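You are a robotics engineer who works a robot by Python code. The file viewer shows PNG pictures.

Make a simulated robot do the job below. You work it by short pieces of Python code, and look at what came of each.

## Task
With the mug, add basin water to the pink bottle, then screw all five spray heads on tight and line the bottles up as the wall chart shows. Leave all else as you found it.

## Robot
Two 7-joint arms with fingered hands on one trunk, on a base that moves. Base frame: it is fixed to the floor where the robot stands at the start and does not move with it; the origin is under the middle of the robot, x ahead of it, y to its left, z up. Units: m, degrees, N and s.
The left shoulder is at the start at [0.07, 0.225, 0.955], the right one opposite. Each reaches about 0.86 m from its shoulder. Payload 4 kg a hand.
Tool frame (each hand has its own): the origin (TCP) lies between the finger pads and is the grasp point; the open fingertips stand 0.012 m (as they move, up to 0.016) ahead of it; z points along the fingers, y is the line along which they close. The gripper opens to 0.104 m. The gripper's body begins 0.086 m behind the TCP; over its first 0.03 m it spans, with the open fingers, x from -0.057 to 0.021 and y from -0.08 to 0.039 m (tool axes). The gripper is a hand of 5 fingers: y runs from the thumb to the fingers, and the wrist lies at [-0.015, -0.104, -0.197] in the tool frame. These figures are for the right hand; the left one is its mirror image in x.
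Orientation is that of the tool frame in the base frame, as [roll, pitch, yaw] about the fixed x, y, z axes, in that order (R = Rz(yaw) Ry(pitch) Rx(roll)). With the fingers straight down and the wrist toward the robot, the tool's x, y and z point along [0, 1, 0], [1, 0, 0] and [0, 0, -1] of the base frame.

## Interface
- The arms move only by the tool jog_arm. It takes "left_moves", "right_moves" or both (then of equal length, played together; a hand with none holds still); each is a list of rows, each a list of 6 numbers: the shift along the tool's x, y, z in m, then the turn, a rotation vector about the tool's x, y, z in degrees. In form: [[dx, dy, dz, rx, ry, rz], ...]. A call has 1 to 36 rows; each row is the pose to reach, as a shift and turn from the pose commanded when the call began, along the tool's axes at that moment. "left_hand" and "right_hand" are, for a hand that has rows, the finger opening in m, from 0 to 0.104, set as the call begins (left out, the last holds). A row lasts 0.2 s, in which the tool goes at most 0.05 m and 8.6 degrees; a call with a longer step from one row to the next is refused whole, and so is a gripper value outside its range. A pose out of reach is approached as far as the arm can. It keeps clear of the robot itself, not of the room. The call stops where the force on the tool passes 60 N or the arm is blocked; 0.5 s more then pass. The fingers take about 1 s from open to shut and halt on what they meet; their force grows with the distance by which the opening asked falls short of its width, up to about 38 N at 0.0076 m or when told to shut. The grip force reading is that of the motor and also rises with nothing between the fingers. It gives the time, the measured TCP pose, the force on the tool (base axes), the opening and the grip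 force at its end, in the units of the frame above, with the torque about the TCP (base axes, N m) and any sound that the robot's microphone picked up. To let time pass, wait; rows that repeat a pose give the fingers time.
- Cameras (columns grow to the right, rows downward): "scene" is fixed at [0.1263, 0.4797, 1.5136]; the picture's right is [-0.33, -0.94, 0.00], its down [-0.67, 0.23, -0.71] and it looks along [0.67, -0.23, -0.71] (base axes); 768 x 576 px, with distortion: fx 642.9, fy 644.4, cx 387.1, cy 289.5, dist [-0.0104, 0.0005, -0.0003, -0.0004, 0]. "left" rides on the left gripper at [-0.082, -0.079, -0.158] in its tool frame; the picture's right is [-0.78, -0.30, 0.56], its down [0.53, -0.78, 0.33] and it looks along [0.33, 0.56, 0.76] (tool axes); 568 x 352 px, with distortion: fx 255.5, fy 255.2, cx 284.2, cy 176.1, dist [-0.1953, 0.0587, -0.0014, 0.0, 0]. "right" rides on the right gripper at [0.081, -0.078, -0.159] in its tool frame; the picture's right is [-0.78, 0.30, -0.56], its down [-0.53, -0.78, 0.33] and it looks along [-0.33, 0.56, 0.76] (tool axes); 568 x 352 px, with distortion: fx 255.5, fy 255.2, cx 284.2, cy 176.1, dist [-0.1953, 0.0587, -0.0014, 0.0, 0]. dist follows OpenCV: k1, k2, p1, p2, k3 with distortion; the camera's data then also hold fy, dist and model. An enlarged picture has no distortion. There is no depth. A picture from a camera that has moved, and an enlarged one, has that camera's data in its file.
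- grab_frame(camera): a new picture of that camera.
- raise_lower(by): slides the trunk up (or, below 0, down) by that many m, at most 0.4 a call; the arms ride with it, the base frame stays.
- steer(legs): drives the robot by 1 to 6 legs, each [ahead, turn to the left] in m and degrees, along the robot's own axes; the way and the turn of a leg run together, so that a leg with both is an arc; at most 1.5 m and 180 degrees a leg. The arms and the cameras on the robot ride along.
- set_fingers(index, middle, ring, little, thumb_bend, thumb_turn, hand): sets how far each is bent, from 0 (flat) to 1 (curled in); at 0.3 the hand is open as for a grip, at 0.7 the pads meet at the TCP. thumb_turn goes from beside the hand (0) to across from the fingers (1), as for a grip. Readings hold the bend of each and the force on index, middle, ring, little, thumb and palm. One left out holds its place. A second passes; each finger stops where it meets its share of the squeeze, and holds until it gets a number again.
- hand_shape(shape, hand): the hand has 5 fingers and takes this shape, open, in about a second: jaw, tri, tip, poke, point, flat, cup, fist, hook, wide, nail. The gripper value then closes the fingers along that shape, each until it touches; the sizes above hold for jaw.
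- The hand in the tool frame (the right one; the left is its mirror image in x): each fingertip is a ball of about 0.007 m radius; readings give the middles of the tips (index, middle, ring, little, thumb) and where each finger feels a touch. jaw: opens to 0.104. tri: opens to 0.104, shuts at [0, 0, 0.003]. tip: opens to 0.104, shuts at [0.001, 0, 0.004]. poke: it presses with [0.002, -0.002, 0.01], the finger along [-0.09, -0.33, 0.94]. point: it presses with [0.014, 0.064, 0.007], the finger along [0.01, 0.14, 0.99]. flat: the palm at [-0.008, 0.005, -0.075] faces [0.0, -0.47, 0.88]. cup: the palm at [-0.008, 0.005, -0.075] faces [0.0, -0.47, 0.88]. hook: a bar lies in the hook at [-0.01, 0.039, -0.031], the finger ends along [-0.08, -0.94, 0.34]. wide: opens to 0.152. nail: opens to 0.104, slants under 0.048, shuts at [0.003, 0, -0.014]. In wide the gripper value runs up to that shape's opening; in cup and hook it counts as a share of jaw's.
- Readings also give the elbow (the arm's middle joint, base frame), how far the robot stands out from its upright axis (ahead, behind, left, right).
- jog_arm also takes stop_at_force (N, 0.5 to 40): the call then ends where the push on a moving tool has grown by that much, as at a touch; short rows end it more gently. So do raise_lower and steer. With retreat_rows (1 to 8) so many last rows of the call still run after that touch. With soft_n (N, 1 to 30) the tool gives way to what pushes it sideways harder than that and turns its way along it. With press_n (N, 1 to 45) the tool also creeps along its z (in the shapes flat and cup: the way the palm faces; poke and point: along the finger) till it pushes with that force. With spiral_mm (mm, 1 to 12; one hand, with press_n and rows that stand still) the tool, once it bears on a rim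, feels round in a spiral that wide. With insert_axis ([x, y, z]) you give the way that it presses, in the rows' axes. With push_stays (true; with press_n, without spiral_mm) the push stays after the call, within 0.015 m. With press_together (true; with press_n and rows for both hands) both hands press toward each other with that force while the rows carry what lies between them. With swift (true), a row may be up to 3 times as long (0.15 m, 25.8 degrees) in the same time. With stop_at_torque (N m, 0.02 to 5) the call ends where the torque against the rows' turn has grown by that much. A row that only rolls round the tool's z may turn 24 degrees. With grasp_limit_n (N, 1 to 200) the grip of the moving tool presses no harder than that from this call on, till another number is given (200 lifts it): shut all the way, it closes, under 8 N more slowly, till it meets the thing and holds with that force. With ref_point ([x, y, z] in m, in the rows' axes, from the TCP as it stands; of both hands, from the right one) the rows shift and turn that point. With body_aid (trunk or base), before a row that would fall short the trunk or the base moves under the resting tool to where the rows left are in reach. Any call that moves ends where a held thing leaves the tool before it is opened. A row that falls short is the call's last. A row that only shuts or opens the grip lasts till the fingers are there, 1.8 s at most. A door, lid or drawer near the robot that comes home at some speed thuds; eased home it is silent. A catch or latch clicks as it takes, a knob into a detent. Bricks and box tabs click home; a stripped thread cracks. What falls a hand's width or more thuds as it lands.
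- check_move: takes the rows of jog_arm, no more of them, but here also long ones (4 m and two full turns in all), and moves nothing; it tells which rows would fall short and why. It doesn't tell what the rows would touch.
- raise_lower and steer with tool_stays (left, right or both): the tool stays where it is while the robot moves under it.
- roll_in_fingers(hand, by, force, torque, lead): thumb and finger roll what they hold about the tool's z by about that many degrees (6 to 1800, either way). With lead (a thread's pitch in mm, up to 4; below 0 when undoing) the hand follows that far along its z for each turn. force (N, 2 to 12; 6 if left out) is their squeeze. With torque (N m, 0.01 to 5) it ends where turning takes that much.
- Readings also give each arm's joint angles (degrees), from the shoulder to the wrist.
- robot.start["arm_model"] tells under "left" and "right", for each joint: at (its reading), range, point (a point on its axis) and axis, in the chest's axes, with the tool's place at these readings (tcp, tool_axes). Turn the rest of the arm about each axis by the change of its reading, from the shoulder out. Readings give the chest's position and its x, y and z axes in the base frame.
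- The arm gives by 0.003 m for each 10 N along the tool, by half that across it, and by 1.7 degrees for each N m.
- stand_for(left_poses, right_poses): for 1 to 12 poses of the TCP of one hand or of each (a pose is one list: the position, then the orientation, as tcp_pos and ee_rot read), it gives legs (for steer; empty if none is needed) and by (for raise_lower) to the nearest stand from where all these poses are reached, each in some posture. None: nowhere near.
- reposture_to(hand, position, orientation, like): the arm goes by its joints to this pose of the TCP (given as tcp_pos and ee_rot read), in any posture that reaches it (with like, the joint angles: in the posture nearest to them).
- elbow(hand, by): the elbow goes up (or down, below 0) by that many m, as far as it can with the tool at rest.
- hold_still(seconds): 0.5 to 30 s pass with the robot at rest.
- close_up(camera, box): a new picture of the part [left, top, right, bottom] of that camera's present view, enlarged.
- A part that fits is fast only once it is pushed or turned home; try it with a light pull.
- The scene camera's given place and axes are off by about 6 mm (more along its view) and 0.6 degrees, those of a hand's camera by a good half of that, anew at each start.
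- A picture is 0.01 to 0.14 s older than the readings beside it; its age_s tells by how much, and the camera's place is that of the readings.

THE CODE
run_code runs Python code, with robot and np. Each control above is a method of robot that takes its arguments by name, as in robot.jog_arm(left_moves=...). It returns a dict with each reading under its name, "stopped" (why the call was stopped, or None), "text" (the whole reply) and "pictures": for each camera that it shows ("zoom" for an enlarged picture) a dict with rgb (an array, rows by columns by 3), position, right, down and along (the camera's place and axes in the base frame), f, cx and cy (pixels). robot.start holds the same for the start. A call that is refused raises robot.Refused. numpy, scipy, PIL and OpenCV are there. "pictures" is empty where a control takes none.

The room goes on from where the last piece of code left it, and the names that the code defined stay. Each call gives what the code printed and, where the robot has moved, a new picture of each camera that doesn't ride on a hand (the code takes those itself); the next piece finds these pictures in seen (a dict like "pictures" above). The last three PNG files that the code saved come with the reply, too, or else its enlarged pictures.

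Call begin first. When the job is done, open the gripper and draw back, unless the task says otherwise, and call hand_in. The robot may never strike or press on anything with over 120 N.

Request:
begin()

```text
The code runs in /workdir/runs/start0.
t: 0.0
left_tcp_pos: [0.3741, 0.4796, 0.6465]
left_ee_rot: [180.0, -0.1, 90.0]
left_force: [0.2, 0.2, 0.7]
left_moment: [0.0, 0.06, 0.01]
left_gripper_width: 0.1036
left_finger_force: 0.1
left_shape: jaw
left_bend: [0.3, 0.3, 0.3, 0.3, 0.3, 0.97]
left_finger forces: [0.0, 0.1, 0.0, 0.0, 0.0, 0.1]
left_fingertips: [[-0.0058, 0.0576, 0.003], [0.0108, 0.0591, 0.0035], [0.0278, 0.0601, 0.0], [0.043, 0.0574, -0.0191], [0.0003, -0.0595, 0.0017]]
left_joint angles: [-42.1, 54.9, 41.5, 120.2, 61.7, -60.5, 5.5]
left_elbow: [-0.039, 0.5038, 0.811]
right_tcp_pos: [0.5272, 0.0307, 1.1308]
right_ee_rot: [-180.0, 0.0, 90.2]
right_force: [0.7, 0.0, 0.5]
right_moment: [0.03, -0.03, 0.0]
right_gripper_width: 0.1037
right_finger_force: 0.1
right_shape: jaw
right_bend: [0.3, 0.3, 0.3, 0.3, 0.3, 0.97]
right_finger forces: [0.0, 0.0, 0.0, 0.0, 0.0, 0.1]
right_fingertips: [[0.0064, 0.0572, 0.0039], [-0.0105, 0.0588, 0.0047], [-0.0285, 0.0588, -0.0002], [-0.043, 0.0571, -0.0188], [0.0005, -0.0589, 0.0021]]
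right_joint angles: [127.9, 4.2, -74.2, 63.0, -96.5, 104.5, -121.9]
right_elbow: [0.3282, -0.231, 1.1621]
trunk travel left (down, up): [-0.45, 0.49]
robot x, y, heading: [-0.002, -0.0005, -0.1]
stands out: [0.603, 0.27, 0.574, 0.308]
chest position: [0.0001, 0.0008, 0.9559]
chest axes: [[1.0, 0.0, -0.0001], [0.0, 1.0, -0.0002], [0.0001, 0.0002, 1.0]]
at 0 s; pictures: scene
```

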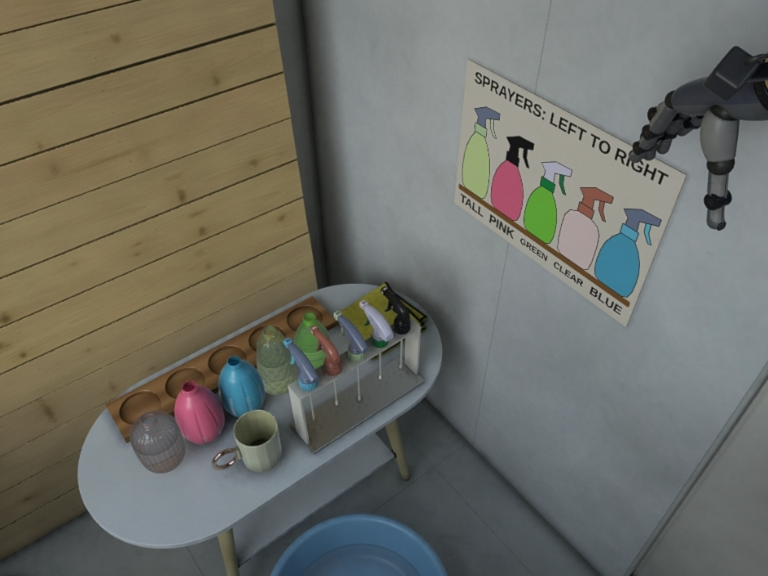

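```python
import cv2, json, pickle
from PIL import Image
print(robot.start.keys())
print(robot.start['arm_model'])
print({k:v for k,v in robot.start['pictures']['scene'].items() if k!='rgb'})
def save(p,name):
    Image.fromarray(p['rgb']).save(name+'.png')
z=robot.close_up(camera='scene',box=[440,50,700,330]); save(z['pictures']['zoom'],'chart')
z=robot.close_up(camera='scene',box=[90,310,330,490]); save(z['pictures']['zoom'],'bott')
z=robot.close_up(camera='scene',box=[240,270,470,460]); save(z['pictures']['zoom'],'heads')
print(z['text'])
print({k:v for k,v in z['pictures']['zoom'].items() if k!='rgb'}, z['pictures']['zoom']['rgb'].shape)
```

```text
dict_keys(['stopped', 'text', 't', 'left_tcp_pos', 'left_ee_rot', 'left_force', 'left_moment', 'left_gripper_width', 'left_finger_force', 'left_shape', 'left_bend', 'left_finger forces', 'left_fingertips', 'left_joint angles', 'left_elbow', 'right_tcp_pos', 'right_ee_rot', 'right_force', 'right_moment', 'right_gripper_width', 'right_finger_force', 'right_shape', 'right_bend', 'right_finger forces', 'right_fingertips', 'right_joint angles', 'right_elbow', 'trunk travel left (down, up)', 'robot x, y, heading', 'stands out', 'chest position', 'chest axes', 'pictures', 'arm_model'])
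{'left': {'at': [-42.13, 54.92, 41.52, 120.22, 61.73, -60.5, 5.46], 'range': [[-66.0, 170.0], [-23.0, 147.0], [-147.0, 147.0], [2.0, 144.0], [-164.0, 164.0], [-115.0, 115.0], [-172.0, 172.0]], 'point': [[0.0699, 0.1548, 0.0001], [0.0699, 0.2248, 0.0001], [0.0317, 0.3058, -0.0421], [-0.0389, 0.5025, -0.1425], [0.0617, 0.5123, -0.1381], [0.27, 0.4948, -0.1111], [0.3032, 0.4949, -0.155]], 'axis': [[0.0, -1.0, -0.0002], [0.7417, 0.0001, -0.6707], [0.3854, -0.8185, 0.4261], [0.0807, -0.4301, -0.8992], [-0.9883, 0.0828, -0.1283], [-0.0759, -0.9955, -0.0574], [-0.6019, -0.0001, 0.7985]], 'slides': [False, False, False, False, False, False, False], 'tcp': [0.3745, 0.4799, -0.3083], 'tool_axes': [[0.0, 1.0, 0.0001], [1.0, 0.0, 0.0002], [0.0002, 0.0001, -1.0]]}, 'right': {'at': [127.88, 4.21, -74.22, 63.0, -96.51, 104.5, -121.87], 'range': [[-66.0, 170.0], [-23.0, 147.0], [-147.0, 147.0], [2.0, 144.0], [-164.0, 164.0], [-115.0, 115.0], [-172.0, 172.0]], 'point': [[0.0699, -0.1552, 0.0], [0.0699, -0.2252, 0.0], [0.1478, -0.2325, 0.0607], [0.3274, -0.2303, 0.2073], [0.3681, -0.1588, 0.2662], [0.4225, 0.0144, 0.3733], [0.4556, 0.0144, 0.3294]], 'axis': [[0.0, -1.0, -0.0002], [0.6141, 0.0002, -0.7893], [0.7871, -0.0735, 0.6124], [-0.6067, -0.2713, 0.7472], [0.2583, 0.8217, 0.5081], [-0.6782, 0.5287, -0.5104], [0.6015, 0.0002, -0.7989]], 'slides': [False, False, False, False, False, False, False], 'tcp': [0.5269, 0.0295, 0.1761], 'tool_axes': [[0.0006, 1.0, 0.0007], [1.0, -0.0006, -0.0004], [-0.0004, 0.0007, -1.0]]}}
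{'position': array([0.1263, 0.4797, 1.5136]), 'right': array([-0.3311, -0.9436,  0.    ]), 'down': array([-0.6666,  0.2339, -0.7078]), 'along': array([ 0.6679, -0.2343, -0.7064]), 'f': 642.9, 'cx': 387.1, 'cy': 289.5, 'fy': 644.4, 'dist': array([-0.0104,  0.0005, -0.0003, -0.0004,  0.    ]), 'model': 'radial', 'age_s': 0.07}
3.04 times; it has an f, cx and cy of its own
{'position': array([0.1263, 0.4797, 1.5136]), 'right': array([-0.3311, -0.9436,  0.    ]), 'down': array([-0.6666,  0.2339, -0.7078]), 'along': array([ 0.6679, -0.2343, -0.7064]), 'f': 1951.4, 'cx': 481.4, 'cy': 58.9, 'age_s': 0.07} (576, 768, 3)
at 0 s; pictures: chart.png, bott.png, heads.png
```

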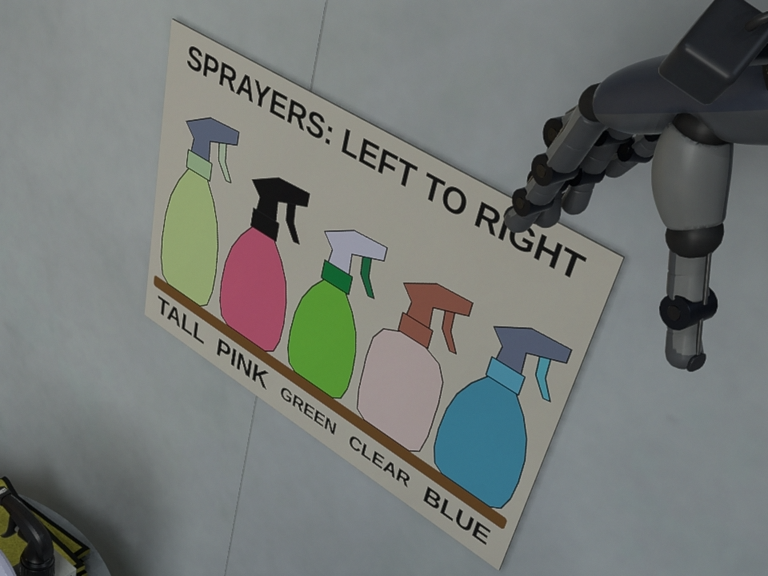

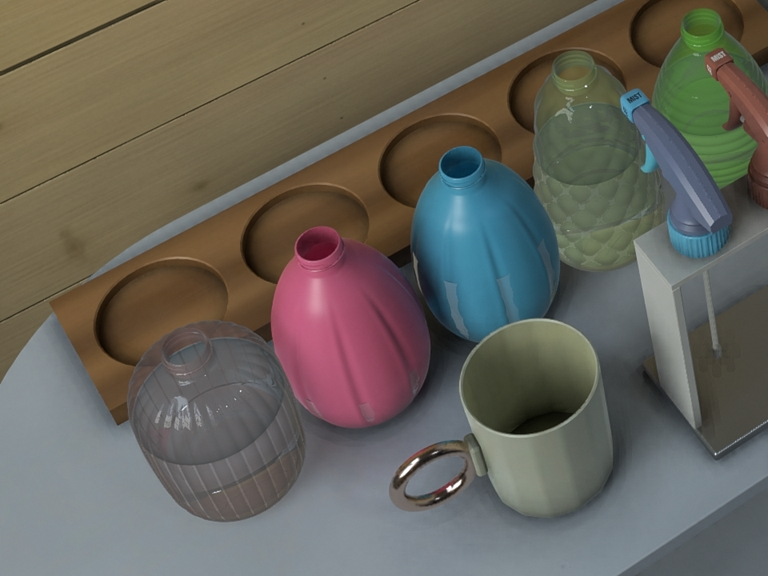

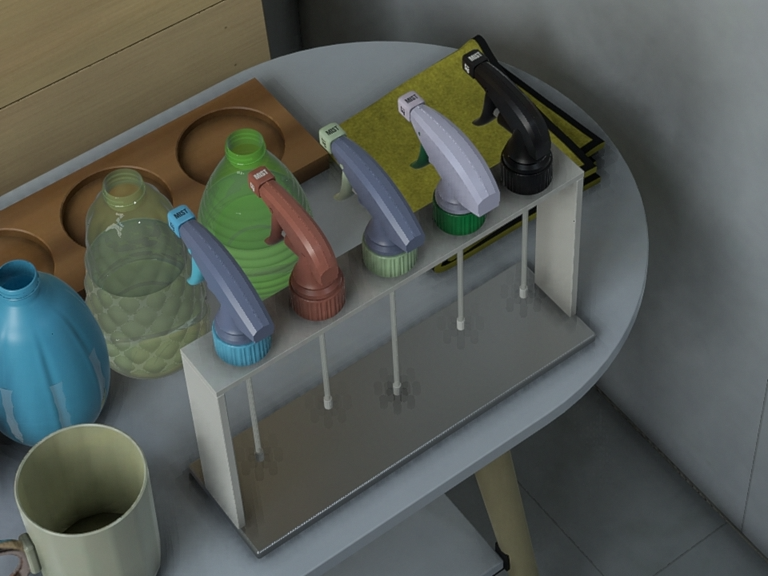

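```python
S0=robot.start['pictures']['scene']
a=robot.grab_frame(camera='left'); b=robot.grab_frame(camera='right')
L0=a['pictures']['left']; R0=b['pictures']['right']
def up(p,name,s=2):
    im=Image.fromarray(p['rgb']); im.resize((im.width*s,im.height*s),Image.LANCZOS).save(name+'.png')
up(L0,'l'); up(R0,'r')
print({k:v for k,v in L0.items() if k!='rgb'})
print({k:v for k,v in R0.items() if k!='rgb'})
```

```text
{'position': array([0.2955, 0.3974, 0.8044]), 'right': array([-0.2955, -0.7767, -0.5563]), 'down': array([-0.7769,  0.5343, -0.3333]), 'along': array([ 0.556 ,  0.3337, -0.7613]), 'f': 255.5, 'cx': 284.2, 'cy': 176.1, 'fy': 255.2, 'dist': array([-0.1953,  0.0587, -0.0014,  0.    ,  0.    ]), 'model': 'radial', 'age_s': 0.02}
{'position': array([0.4485, 0.1104, 1.2902]), 'right': array([ 0.2941, -0.7765,  0.5573]), 'down': array([-0.7777, -0.5334, -0.3329]), 'along': array([ 0.5557, -0.3355, -0.7607]), 'f': 255.5, 'cx': 284.2, 'cy': 176.1, 'fy': 255.2, 'dist': array([-0.1953,  0.0587, -0.0014,  0.    ,  0.    ]), 'model': 'radial', 'age_s': 0.052}
at 0 s; pictures: l.png, r.png
```

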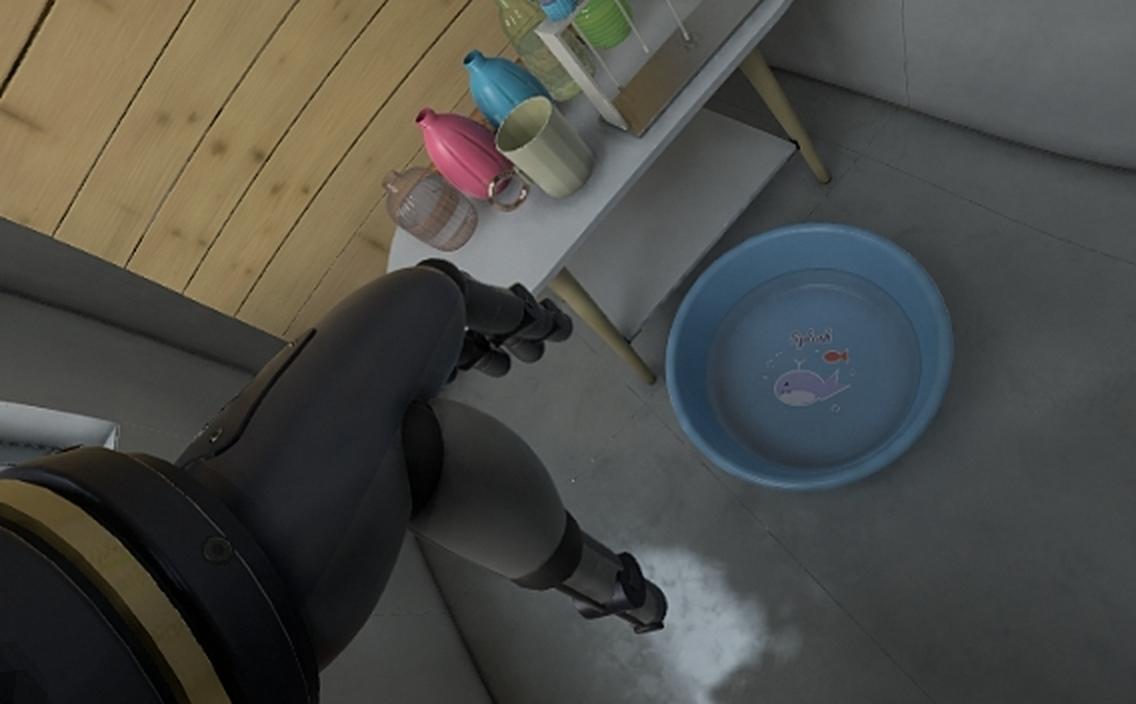

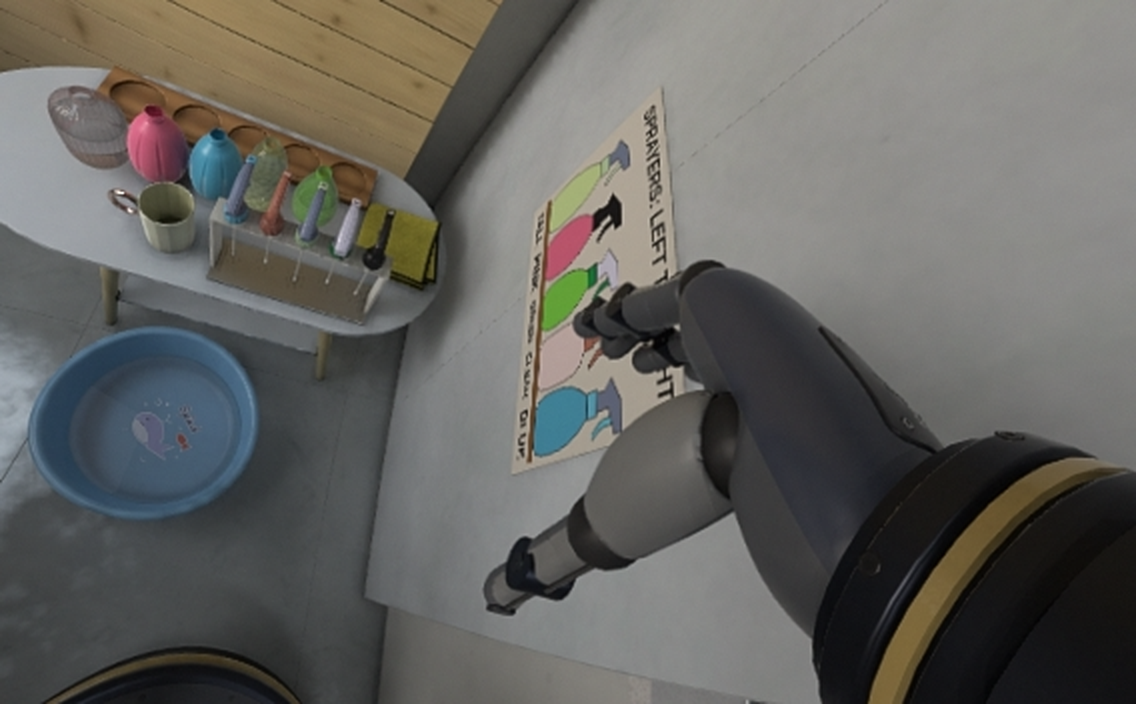

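```python
from scipy.spatial.transform import Rotation as Rot
np.set_printoptions(precision=4,suppress=True,linewidth=160)
def KD(p):
    K=np.array([[p['f'],0,p['cx']],[0,p.get('fy',p['f']),p['cy']],[0,0,1.]])
    D=np.array(p['dist'],float) if p.get('dist') is not None else np.zeros(5)
    return K,D
def CR(p):
    M=np.array([p['right'],p['down'],p['along']],float).T
    U,_,V=np.linalg.svd(M); return U@V
def ray(p,u,v):
    K,D=KD(p)
    x=cv2.undistortPointsIter(np.array([[[u,v]]],float),K,D,None,None,(3,100,1e-9))[0,0]
    d=CR(p)@np.array([x[0],x[1],1.]); return np.array(p['position'],float),d/np.linalg.norm(d)
def onz(p,u,v,z):
    o,d=ray(p,u,v); return o+d*(z-o[2])/d[2]
def tri(*obs):
    A=np.zeros((3,3));b=np.zeros(3);rs=[]
    for p,u,v in obs:
        o,d=ray(p,u,v); M=np.eye(3)-np.outer(d,d); A+=M;b+=M@o; rs.append((o,M))
    X=np.linalg.solve(A,b); return X,np.array([np.linalg.norm(M@(X-o)) for o,M in rs])
def proj(p,X):
    X=np.atleast_2d(np.array(X,float)); K,D=KD(p)
    c=(X-np.array(p['position']))@CR(p)
    return cv2.projectPoints(c,np.zeros(3),np.zeros(3),K,D)[0][:,0]
print('pink',tri((S0,189,386.5),(L0,424/2,116/2),(R0,152/2,110/2)))
print('blue',tri((S0,234,361),(L0,471/2,58/2),(R0,218/2,132/2)))
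print('clear',tri((S0,149,420),(L0,390/2,178/2),(R0,77/2,93/2)))
print('mug',tri((S0,256,427),(L0,524/2,124/2),(R0,166/2,203/2)))
print('rack corner',tri((S0,314,451),(L0,638/2,137/2),(R0,206/2,279/2)))
print('leg',tri((S0,405,479),(L0,825/2,181/2),(R0,319/2,378/2)))
print('whale',tri((L0,800/2,387/2),(R0,148/2,427/2)))
print('fish',tri((L0,836/2,357/2),(R0,182/2,442/2)))
print('tall',tri((S0,270.5,331),(R0,270/2,140/2)))
print('green',tri((S0,309,317),(R0,324/2,170/2)))
print('chart',tri((S0,468,59),(R0,662/2,86/2)), tri((S0,627,326),(R0,512/2,473/2)))
```

```text
pink (array([0.9285, 0.5881, 0.5381]), array([0.0021, 0.0026, 0.0013]))
blue (array([0.9647, 0.4985, 0.5359]), array([0.0017, 0.0024, 0.0008]))
clear (array([0.8858, 0.667 , 0.5288]), array([0.0017, 0.0018, 0.0008]))
mug (array([0.8315, 0.4881, 0.4899]), array([0.0026, 0.0027, 0.002 ]))
rack corner (array([0.8004, 0.3926, 0.3965]), array([0.0054, 0.0021, 0.0036]))
leg (array([ 0.903 ,  0.1522, -0.0354]), array([0.0064, 0.0053, 0.0019]))
whale (array([ 0.5849,  0.406 , -0.0208]), array([0.0072, 0.0072]))
fish (array([ 0.5942,  0.3304, -0.02  ]), array([0.0044, 0.0044]))
tall (array([0.989 , 0.4191, 0.5664]), array([0.0001, 0.0001]))
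green (array([1.0319, 0.3328, 0.5293]), array([0.0019, 0.0019]))
chart (array([ 1.0914, -0.0079,  1.005 ]), array([0.0029, 0.0029])) (array([ 0.6574, -0.123 ,  0.7298]), array([0.0005, 0.0005]))
at 0 s; pictures: none, as the robot has not moved
```

```python
def ortho(p,z,xr,yr,res=0.001,grid=0.1):
    xs=np.arange(xr[1],xr[0],-res); ys=np.arange(yr[1],yr[0],-res)
    Y,X=np.meshgrid(ys,xs); P=np.stack([X,Y,np.full_like(X,z)],-1).reshape(-1,3)
    c=(P-np.array(p['position']))@CR(p); K,D=KD(p)
    x=c[:,0]/c[:,2]; y=c[:,1]/c[:,2]; r2=x*x+y*y
    k=1+D[0]*r2+D[1]*r2*r2
    u=K[0,0]*(x*k+2*D[2]*x*y+D[3]*(r2+2*x*x))+K[0,2]; v=K[1,1]*(y*k+D[2]*(r2+2*y*y)+2*D[3]*x*y)+K[1,2]
    u[c[:,2]<0.01]=-10
    im=cv2.remap(p['rgb'],u.reshape(X.shape).astype(np.float32),v.reshape(X.shape).astype(np.float32),cv2.INTER_CUBIC)
    if grid:
        ov=im.copy()
        for gx in np.arange(np.ceil(xr[0]/grid)*grid,xr[1],grid):
            r=int(round((xr[1]-gx)/res)); cv2.line(ov,(0,r),(im.shape[1],r),(255,255,0),1); cv2.putText(im,'%.2f'%gx,(2,r-2),0,0.4,(255,255,0),1);cv2.putText(ov,'%.2f'%gx,(2,r-2),0,0.4,(255,255,0),1)
        for gy in np.arange(np.ceil(yr[0]/grid)*grid,yr[1],grid):
            c_=int(round((yr[1]-gy)/res)); cv2.line(ov,(c_,0),(c_,im.shape[0]),(255,255,0),1); cv2.putText(im,'%.2f'%gy,(c_+2,12),0,0.4,(255,255,0),1);cv2.putText(ov,'%.2f'%gy,(c_+2,12),0,0.4,(255,255,0),1)
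        im=cv2.addWeighted(im,0.65,ov,0.35,0)
    return im
def sv(im,name): Image.fromarray(im).save(name+'.png')
sv(ortho(S0,0.39,(0.6,1.3),(0,0.95)),'o1')
sv(ortho(R0,0.0,(-0.3,1.5),(-0.6,1.4),0.002,0.2),'o2')
sv(ortho(L0,0.0,(-0.3,1.5),(-0.6,1.4),0.002,0.2),'o3')
```

```text
at 0 s; pictures: o1.png, o2.png, o3.png
```

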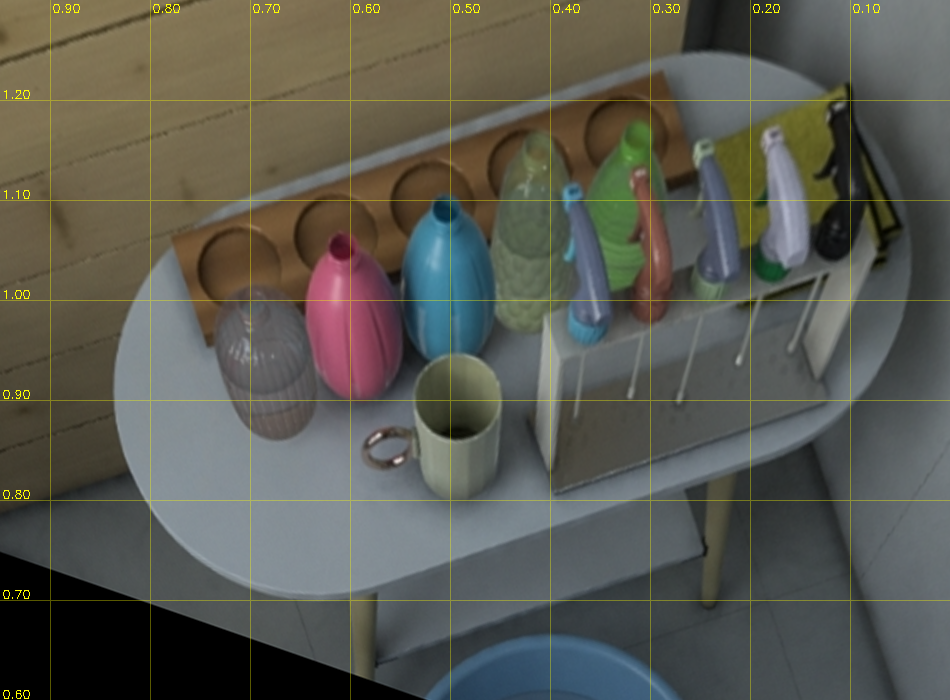

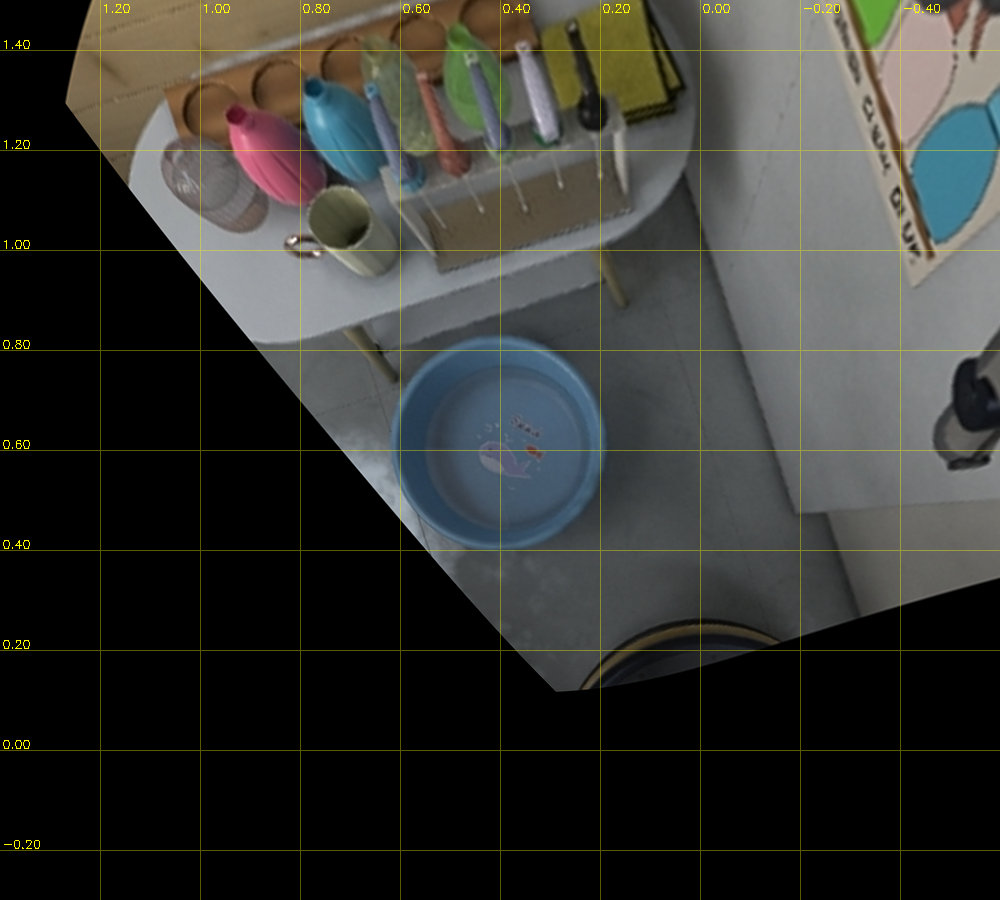

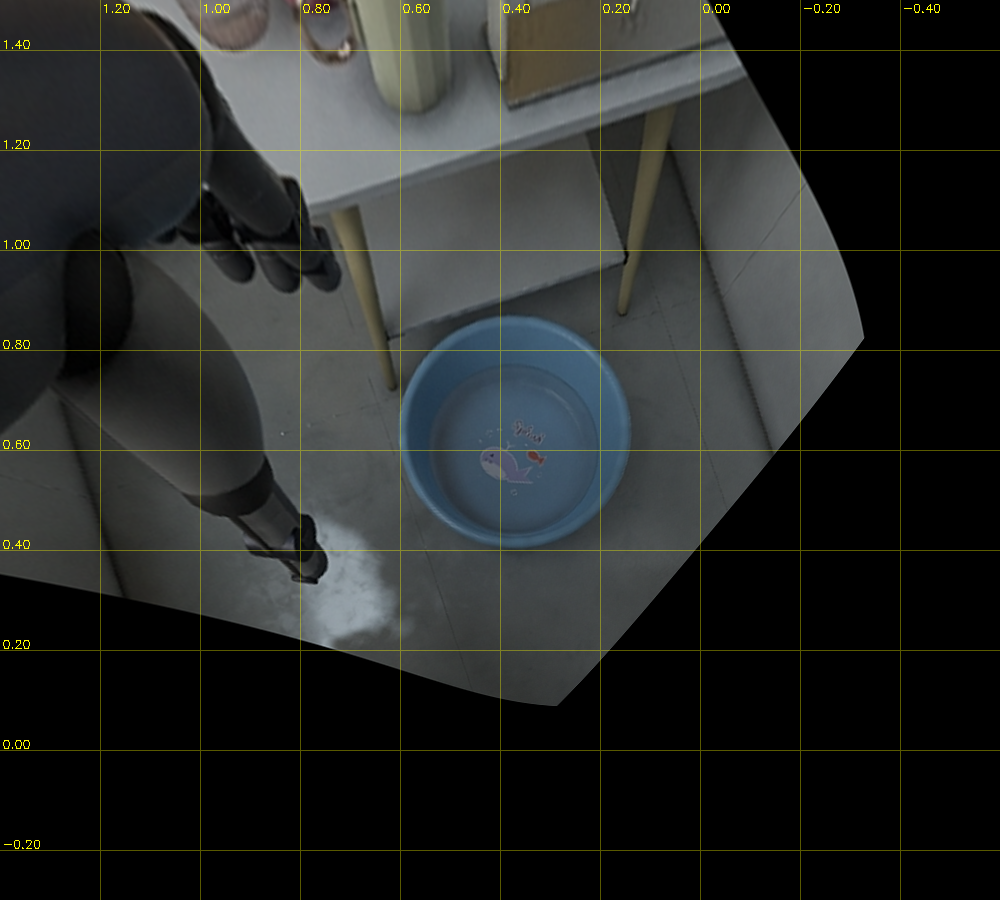

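```python
import time
from scipy.optimize import least_squares
AM=robot.start['arm_model']
ST={'r':robot.start}
def upd(r):
    if 'left_tcp_pos' in r: ST['r']=r
    return r
def eul(e): return Rot.from_euler('xyz',e,degrees=True).as_matrix()
def toeul(R): 
    import warnings
    with warnings.catch_warnings():
        warnings.simplefilter('ignore'); return Rot.from_matrix(R).as_euler('xyz',degrees=True)
def rv(v): return Rot.from_rotvec(np.array(v,float),degrees=True).as_matrix()
def Rz(a): return rv([0,0,a])
def unit(v): v=np.array(v,float); return v/np.linalg.norm(v)
def pose(h): r=ST['r']; return np.array(r[h+'_tcp_pos'],float),eul(r[h+'_ee_rot'])
def chest(): r=ST['r']; return np.array(r['chest position'],float),np.array(r['chest axes'],float).T
def qnow(h): return np.array(ST['r'][h+'_joint angles'],float)
_M={}
for h in ('left','right'):
    m=AM[h]; ax=np.array([unit(a) for a in m['axis']])
    Ks=np.array([[[0,-a[2],a[1]],[a[2],0,-a[0]],[-a[1],a[0],0]] for a in ax])
    T=np.array(m['tool_axes'],float).T; U,_,V=np.linalg.svd(T)
    _M[h]=dict(at=np.array(m['at']),ax=ax,K=Ks,K2=Ks@Ks,pt=np.array(m['point']),tcp=np.array(m['tcp']),T=U@V,lim=np.array(m['range']))
def fk(h,q,ch=None):
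    m=_M[h]; c,C=ch if ch is not None else chest()
    d=np.radians(np.array(q)-m['at']); R=C.copy(); t=c.copy(); P=[];A=[]
    for i in range(7):
        P.append(R@m['pt'][i]+t); A.append(R@m['ax'][i])
        Ri=np.eye(3)+np.sin(d[i])*m['K'][i]+(1-np.cos(d[i]))*m['K2'][i]
        t=t+R@(m['pt'][i]-Ri@m['pt'][i]); R=R@Ri
    return R@m['tcp']+t,R@m['T'],np.array(P),np.array(A)
def logR(R):
    c=np.clip((np.trace(R)-1)/2,-1,1); a=np.arccos(c)
    w=np.array([R[2,1]-R[1,2],R[0,2]-R[2,0],R[1,0]-R[0,1]])
    if a<1e-6: return w/2
    if a>3.1: return Rot.from_matrix(R).as_rotvec()
    return w*a/(2*np.sin(a))
def ik(h,p,R,q0,ch=None,it=60,mg=3,cen=0.0):
    m=_M[h]; lo=m['lim'][:,0]+mg; hi=m['lim'][:,1]-mg; q=np.clip(np.array(q0,float),lo,hi)
    for k in range(it):
        x,X,P,A=fk(h,q,ch)
        e=np.r_[p-x,0.25*logR(R@X.T)]
        if np.linalg.norm(e)<2e-4 and (cen==0 or k>8): break
        J=np.vstack([np.cross(A,x-P).T,0.25*A.T])
        n=np.linalg.norm(e); 
        if n>0.1: e=e*0.1/n
        W=np.ones(7)
        for _ in range(2):
            Jw=J*W; Ji=Jw.T@np.linalg.inv(Jw@Jw.T+2e-4*np.eye(6)); dq=Ji@e
            if cen and k<it-15 and k<=8:
                g=-((q-(lo+hi)/2)/((hi-lo)/2))**5*cen; dq=dq+(np.eye(7)-Ji@Jw)@(g*W)
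            bad=((q>=hi-1e-6)&(dq>0))|((q<=lo+1e-6)&(dq<0))
            if not bad.any(): break
            W[bad]=0
        q=np.clip(q+np.degrees(dq),lo,hi)
    x,X,P,A=fk(h,q,ch)
    return q,np.linalg.norm(np.r_[p-x,0.25*logR(R@X.T)])
for h in ('left','right'):
    print(h,fk(h,qnow(h))[0],pose(h)[0])
    x,X,P,A=fk(h,np.zeros(7),(np.zeros(3),np.eye(3))); print(x);print(X);print(np.c_[P,A])
import os; print(os.cpu_count())
```

```text
left [0.3746 0.4808 0.6474] [0.3741 0.4796 0.6465]
[ 0.0347  0.2101 -0.8602]
[[ 0.0001  0.7987 -0.6017]
 [ 1.      0.0001  0.0003]
 [ 0.0003 -0.6017 -0.7987]]
[[ 0.0699  0.1548  0.0001  0.     -1.     -0.0002]
 [ 0.0699  0.2248  0.0001  1.     -0.      0.0001]
 [ 0.0699  0.2248 -0.0989 -0.0002 -0.0003  1.    ]
 [ 0.09    0.2249 -0.3299 -0.     -1.     -0.0003]
 [ 0.07    0.2249 -0.4291 -0.0001 -0.0003  1.    ]
 [ 0.07    0.225  -0.6398 -0.     -1.     -0.0003]
 [ 0.0701  0.2251 -0.6949 -0.0001 -0.0003  1.    ]]
right [0.5268 0.0305 1.1321] [0.5272 0.0307 1.1308]
[ 0.0347 -0.2099 -0.8603]
[[ 0.      0.7986 -0.6018]
 [ 1.      0.0001  0.0002]
 [ 0.0002 -0.6018 -0.7986]]
[[ 0.0699 -0.1552  0.      0.     -1.     -0.0002]
 [ 0.0699 -0.2252 -0.     -1.      0.     -0.0001]
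 [ 0.07   -0.2252 -0.099   0.0001  0.0002 -1.    ]
 [ 0.09   -0.2251 -0.33    0.0001 -1.     -0.0002]
 [ 0.07   -0.225  -0.4292  0.      0.0002 -1.    ]
 [ 0.07   -0.225  -0.64    0.     -1.     -0.0001]
 [ 0.07   -0.225  -0.695   0.      0.0002 -1.    ]]
2
at 0 s; pictures: none, as the robot has not moved
```

```python
def rowof(p0,R0,p,R): return list(map(float,np.r_[R0.T@(p-p0),Rot.from_matrix(R0.T@R).as_rotvec(degrees=True)]))
def interp(p0,R0,p1,R1,n,ease=True):
    w=Rot.from_matrix(R1@R0.T).as_rotvec(); out=[]
    for i in range(1,n+1):
        s=i/n
        if ease and n>3: s=0.5*s+0.5*(1-np.cos(np.pi*s))/2
        out.append((p0+(p1-p0)*s,Rot.from_rotvec(w*s).as_matrix()@R0))
    return out
def nrows(p0,R0,p1,R1,v,w):
    a=np.degrees(np.linalg.norm(logR(R1@R0.T))); return max(1,int(np.ceil(max(np.linalg.norm(p1-p0)/v,a/w)*1.3)))
def brief(r,hs=('left','right')):
    s='t=%.1f stop=%s'%(r['t'],r['stopped'])
    for h in hs: s+='\n %s p=%s e=%s F=%s M=%s w=%.4f g=%.1f q=%s'%(h[0],r[h+'_tcp_pos'],r[h+'_ee_rot'],r[h+'_force'],r[h+'_moment'],r[h+'_gripper_width'],r[h+'_finger_force'],np.round(r[h+'_joint angles']).astype(int).tolist())
    print(s)
def extra(r):
    keys=set(k for k in r.keys())
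    L=[l for l in r['text'].split('\n') if l.split(':')[0] not in keys or l.split(':')[0] not in robot.start]
    return ' | '.join(L)
CMD={}
def cmd(h): return CMD[h] if h in CMD else pose(h)
def play(paths,grip=None,quiet=False,**kw):
    """paths: {hand:[(p,R),...]} world poses, one per row"""
    n=max(len(v) for v in paths.values()); i=0
    while i<n:
        a={}; m=min(36,n-i)
        for h,P in paths.items():
            p0,R0=cmd(h); PP=[P[min(j,len(P)-1)] for j in range(i,i+m)]
            a[h+'_moves']=[rowof(p0,R0,*x) for x in PP]
            if grip and h in grip and i==0: a[h+'_hand']=float(grip[h])
        r=upd(robot.jog_arm(**a,**kw)); i+=m
        for h,P in paths.items():
            tgt=P[min(i,len(P))-1]; p,R=pose(h)
            if r['stopped'] or any(k in kw for k in ('press_n','soft_n')) or np.linalg.norm(p-tgt[0])>0.012: CMD.pop(h,None)
            else: CMD[h]=tgt
        ex=extra(r)
        if ex and not quiet: print('>>',ex)
        if r['stopped']: break
    return r
def go(h,p=None,R=None,v=0.03,w=6,grip=None,d=None,hold=0,**kw):
    p0,R0=cmd(h); p=p0 if p is None else np.array(p,float); R=R0 if R is None else R
    if d is not None: p=p+np.array(d,float)
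    P=interp(p0,R0,p,R,nrows(p0,R0,p,R,v,w),ease='stop_at_force' not in kw)
    return play({h:P+[P[-1]]*hold},grip=None if grip is None else {h:grip},**kw)
def frame(c):
    r=upd(robot.grab_frame(camera=c)); return r['pictures'][c]
def zoom(c,box): return robot.close_up(camera=c,box=[int(b) for b in box])['pictures']['zoom']
p,R=pose('left')
print(robot.check_move(left_moves=[rowof(p,R,p+[0,0,0.2],Rz(50)@R)])['text'])
r=go('left',p+[0,0,0.2],Rz(50)@R); brief(r)
L1=frame('left'); up(L1,'l')
```

```text
every row is in reach
left fingertips at the last pose, as now bent (base frame): [[0.416, 0.521, 0.843], [0.404, 0.533, 0.842], [0.392, 0.544, 0.846], [0.378, 0.552, 0.865], [0.337, 0.435, 0.845]]
>> left joints allow a turn about the tool's z of: [230.0, -20.0]
t=2.6 stop=None
 l p=[0.3755, 0.4796, 0.847] e=[179.8, 0.1, 140.1] F=[-0.4, 0.8, -0.1] M=[0.02, 0.01, 0.05] w=0.1036 g=0.0 q=[-28, 79, 54, 130, 60, -108, 70]
 r p=[0.5275, 0.0308, 1.1306] e=[-180.0, 0.0, 90.2] F=[-0.2, 0.1, -0.4] M=[0.02, -0.03, 0.02] w=0.1037 g=0.1 q=[128, 4, -74, 63, -96, 104, -122]
at 3 s; pictures: scene, l.png
```

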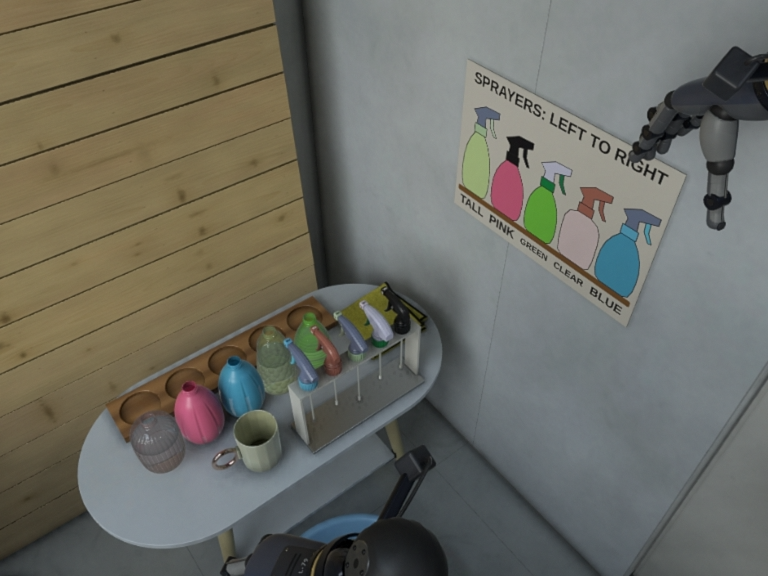

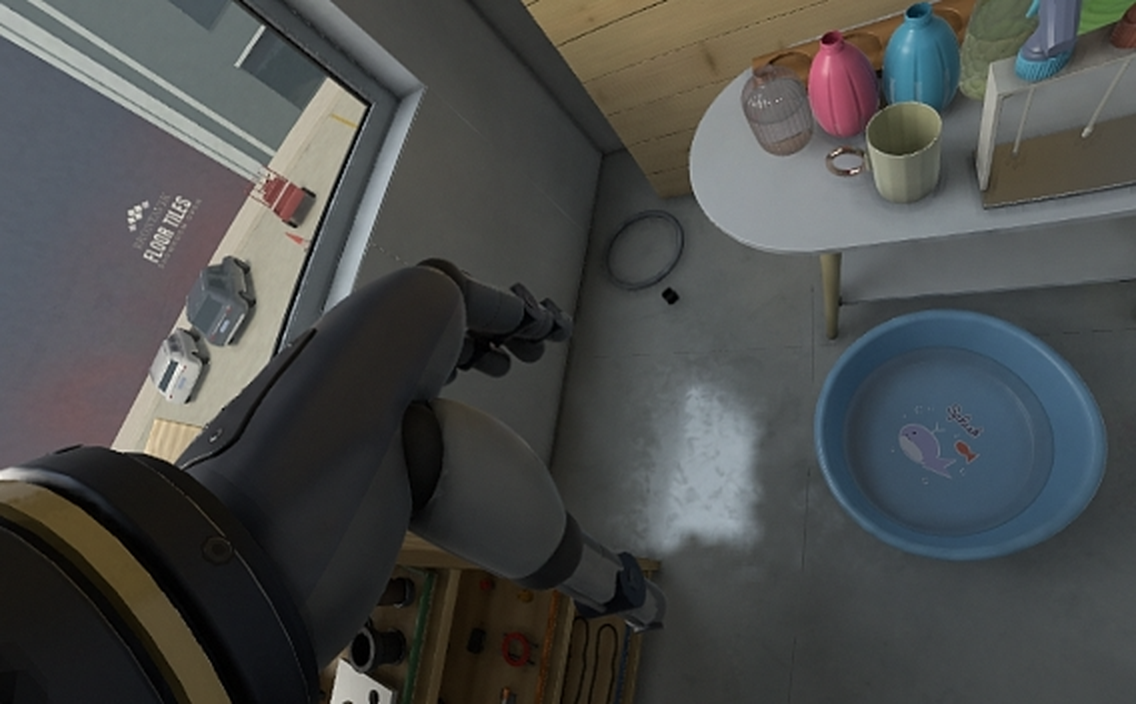

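```python
sv(ortho(L1,0.0,(-0.4,1.4),(-0.2,1.6),0.002,0.2),'o2')
for nm,(u,v) in dict(corner=(602,155),wallnear=(552,470),shelf=(658,563),shelf2=(637,700),black=(670,296),hose=(645,250),panel=(660,198),leg=(832,337)).items():
    print(nm,onz(L1,u/2,v/2,0))
print('R0 wall',onz(R0,365/2,597/2,0),onz(R0,408/2,335/2,0), onz(S0,440,415,0),onz(S0,600,574,0))
print('leg',tri((L1,832/2,337/2),(L0,651/2,383/2),(R0,110/2,323/2)))
print('whale',tri((L0,800/2,387/2),(R0,148/2,427/2),(L1,918/2,447/2)))
print('fish',tri((L0,836/2,357/2),(R0,182/2,442/2),(L1,965/2,452/2)))
```

```text
corner [1.1282 1.4134 0.    ]
wallnear [0.2346 1.1107 0.    ]
shelf [0.1702 0.7674 0.    ]
shelf2 [-0.0961  0.6825  0.    ]
black [0.7285 0.9977 0.    ]
hose [0.8358 1.1205 0.    ]
panel [0.9918 1.143  0.    ]
leg [0.721  0.6096 0.    ]
R0 wall [ 0.4741 -0.1949  0.    ] [1.1274 0.0149 0.    ] [1.0418 0.0021 0.    ] [ 0.5156 -0.1797  0.    ]
leg (array([ 0.7451,  0.6279, -0.0503]), array([0.009 , 0.0046, 0.0056]))
whale (array([ 0.5758,  0.4021, -0.0054]), array([0.002 , 0.0135, 0.0116]))
fish (array([ 0.5887,  0.3279, -0.0103]), array([0.0014, 0.0085, 0.0076]))
at 3 s; pictures: o2.png
```

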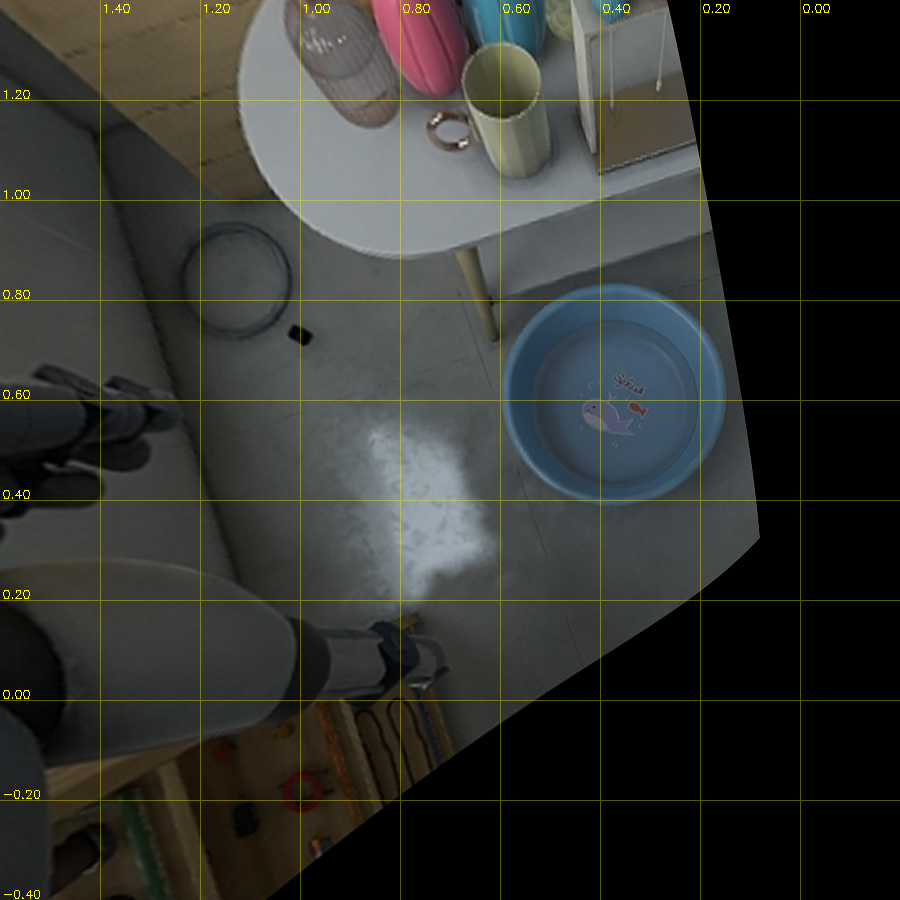

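```python
RA=18.0; RW=Rz(RA); U_=RW[:,0]; V_=RW[:,1]; Z_=np.array([0,0,1.])
def W(u,v,z): return RW@np.array([u,v,z],float)
def uv(p): return np.array(p,float)@RW
def sdbox(P,lo,hi):
    lo=np.array(lo);hi=np.array(hi); d=np.maximum(lo-P,P-hi)
    return np.linalg.norm(np.maximum(d,0),axis=1)+np.minimum(d.max(1),0)
def sdcyl(P,c,r,z0,z1):
    d=np.c_[np.hypot(P[:,0]-c[0],P[:,1]-c[1])-r,np.maximum(z0-P[:,2],P[:,2]-z1)]
    return np.linalg.norm(np.maximum(d,0),axis=1)+np.minimum(d.max(1),0)
OB={'wall':('b',[0.39,-1,-1],[2,-0.332,3]),'door':('b',[-2,-1,-1],[2,-0.375,3]),'wood':('b',[1.29,-1,-1],[2,2,3]),
    'shelf':('b',[-1,0.67,-1],[0.41,2,2]),'lwall':('b',[-2,0.98,-1],[2,2,3]),'table':('b',[0.85,-0.29,0.0],[1.27,0.53,0.39]),'floor':('b',[-3,-3,-1],[3,3,0])}
def spheres(h,q,ch=None,hand=True):
    x,X,P,A=fk(h,q,ch); sh=P[1]; el=P[3]; wr=P[5]; S=[]
    for s in np.linspace(0.0,1,7): S.append(np.r_[sh+(el-sh)*s,0.055])
    for s in np.linspace(0.15,1,7): S.append(np.r_[el+(wr-el)*s,0.048])
    m=1 if h=='right' else -1
    if hand:
        for t in [(-0.015,-0.07,-0.152,0.042),(-0.015,-0.035,-0.11,0.04),(-0.017,0.0,-0.085,0.035),(0.081,-0.078,-0.165,0.028),(0.05,-0.078,-0.16,0.02)]:
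            S.append(np.r_[x+X@np.array([m*t[0],t[1],t[2]]),t[3]])
    return np.array(S)
def clear(S,skip=()):
    P=uv(S[:,:3]); best=(9,'',0)
    for k,o in OB.items():
        if k in skip: continue
        d=(sdbox(P,o[1],o[2]) if o[0]=='b' else sdcyl(P,*o[1:]))-S[:,3]
        i=d.argmin()
        if d[i]<best[0]: best=(round(float(d[i]),3),k,int(i))
    return best
def margin(h,q): l=_M[h]['lim']; return np.minimum(q-l[:,0],l[:,1]-q)
def chat(u,v,head,z): return W(u,v,z),Rz(RA+head)
_rng=np.random.default_rng(0)
def iks(h,p,R,ch=None,n=16):
    l=_M[h]['lim']; out=[]
    for i in range(n):
        q,e=ik(h,p,R,l[:,0]+(l[:,1]-l[:,0])*_rng.uniform(0.1,0.9,7),ch,it=50,cen=0.1)
        if e<1.5e-3: out.append(q)
    return out
def simpath(h,P,q0=None,ch=None,verbose=True):
    q=qnow(h) if q0 is None else q0; worst=(9,); me=0; mm=999; Q=[]
    for i,(p,R) in enumerate(P):
        q,e=ik(h,p,R,q,ch); me=max(me,e); c=clear(spheres(h,q,ch)); mm=min(mm,margin(h,q).min()); Q.append(q)
        if c[0]<worst[0]: worst=c+(i,)
    if verbose: print('sim',h,'err %.4f'%me,'clear',worst,'margin %.0f'%mm,'q',np.round(q))
    return np.array(Q),me,worst
def Rax(z,x=None,y=None):
    z=unit(z)
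    if x is not None: x=np.array(x,float); x=unit(x-z*(x@z)); y=np.cross(z,x)
    else: y=np.array(y,float); y=unit(y-z*(y@z)); x=np.cross(y,z)
    return np.array([x,y,z]).T
def repo(h,p,R,like=None):
    kw={} if like is None else dict(like=[float(a) for a in like])
    r=upd(robot.reposture_to(hand=h,position=[float(a) for a in p],orientation=[float(a) for a in toeul(R)],**kw)); CMD.pop(h,None)
    ex=extra(r)
    if ex: print('>>',ex)
    return r
def jpath(h,q1,q0=None,ch=None,n=20):
    q0=qnow(h) if q0 is None else q0
    return min(clear(spheres(h,q0+(q1-q0)*s,ch))+(round(s,2),) for s in np.linspace(0,1,n))
for h in ('left','right'): print(h,clear(spheres(h,qnow(h))))
qt=np.array([-5,15,10,115,60,-30,20.]); x,X,P,A=fk('left',qt); print(x,X,P[3],jpath('left',qt))
r=repo('left',x,X,qt); brief(r)
L2=frame('left'); up(L2,'l')
```

```text
left (0.108, 'shelf', 6)
right (0.001, 'door', 6)
[0.5555 0.2308 0.7232] [[ 0.136   0.7871  0.6016]
 [ 0.4897  0.4745 -0.7315]
 [-0.8612  0.3941 -0.3209]] [0.0621 0.3135 0.6358] (0.108, 'shelf', 6, np.float64(0.0))
t=6.3 stop=None
 l p=[0.5551, 0.2312, 0.723] e=[128.9, 59.8, 74.0] F=[-0.8, 0.6, -0.4] M=[-0.01, 0.0, 0.02] w=0.1036 g=0.1 q=[18, 67, -49, 115, 120, 29, 0]
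 r p=[0.5274, 0.0308, 1.1307] e=[-180.0, 0.0, 90.2] F=[0.0, 0.0, -0.5] M=[0.0, 0.01, 0.01] w=0.1037 g=0.0 q=[128, 4, -74, 63, -96, 104, -122]
at 6 s; pictures: scene, l.png
```

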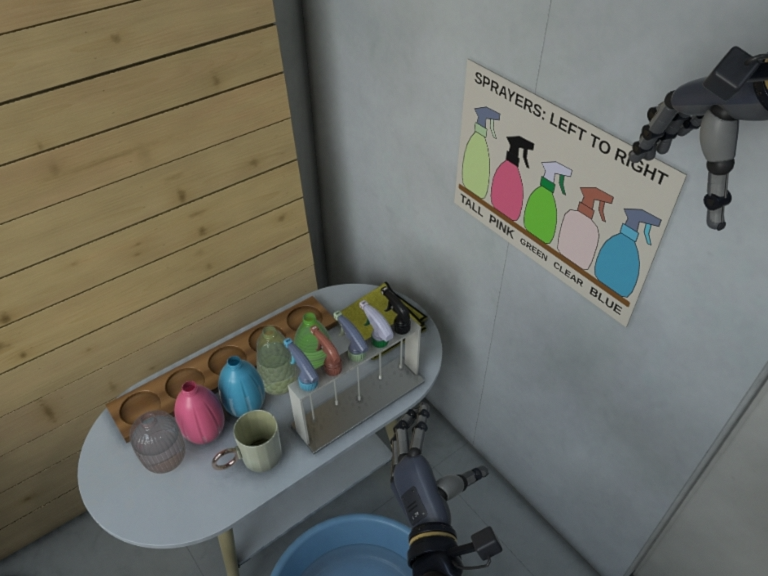

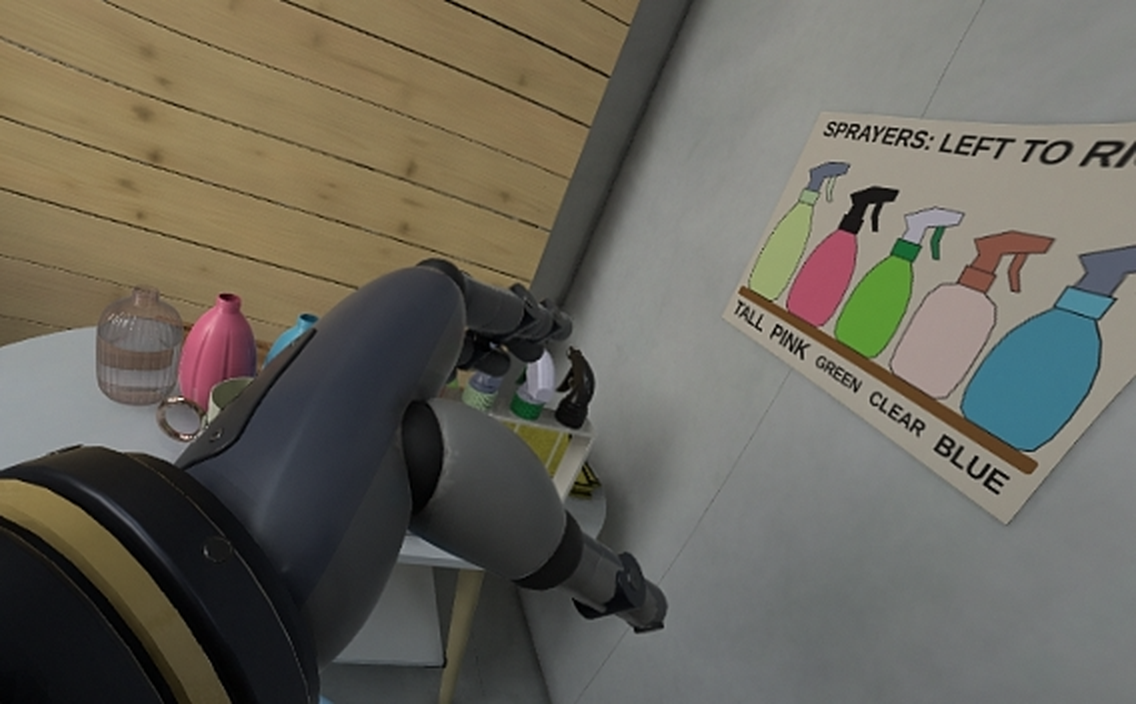

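```python
print(ST['r']['left_elbow'],ST['r']['stands out'])
r=upd(robot.elbow(hand='left',by=-0.2)); print(extra(r)); brief(r); print(r['left_elbow'],r['stands out'],r['chest position'])
r=upd(robot.steer(legs=[[0,40]])); CMD.clear(); print(extra(r)); brief(r); print(r['robot x, y, heading'],r['chest position'],r['chest axes'])
R1=frame('right'); up(R1,'r'); L3=frame('left'); up(L3,'l')
```

```text
[0.1268, 0.5241, 0.8222] [0.616, 0.27, 0.6, 0.308]
left hand out of reach, approached as far as the arm can: row 1
t=7.8 stop=None
 l p=[0.555, 0.231, 0.7232] e=[128.9, 59.7, 74.2] F=[0.1, -0.1, -0.1] M=[0.04, -0.01, -0.01] w=0.1036 g=0.1 q=[-3, 48, -15, 115, 156, 11, -52]
 r p=[0.5275, 0.0307, 1.1305] e=[-179.9, 0.0, 90.2] F=[0.3, -0.5, -0.3] M=[0.01, -0.01, 0.02] w=0.1037 g=0.1 q=[128, 4, -74, 63, -96, 104, -122]
[0.0754, 0.4672, 0.7292] [0.616, 0.27, 0.547, 0.308] [-0.0003, -0.0004, 0.9544]

t=10.5 stop=None
 l p=[0.2742, 0.5354, 0.7227] e=[129.1, 59.7, 114.6] F=[-0.4, -0.8, -0.3] M=[-0.01, 0.0, -0.01] w=0.1036 g=0.1 q=[-3, 48, -15, 115, 155, 11, -51]
 r p=[0.3831, 0.3624, 1.1314] e=[-180.0, 0.0, 130.4] F=[0.5, -0.5, -0.1] M=[-0.01, -0.01, 0.0] w=0.1037 g=0.1 q=[128, 4, -74, 63, -96, 104, -122]
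[0.0004, -0.0003, 40.2] [-0.0003, -0.0003, 0.9545] [[0.7628, 0.6467, -0.0001], [-0.6467, 0.7628, -0.0001], [0.0, 0.0002, 1.0]]
at 10 s; pictures: scene, r.png, l.png
```

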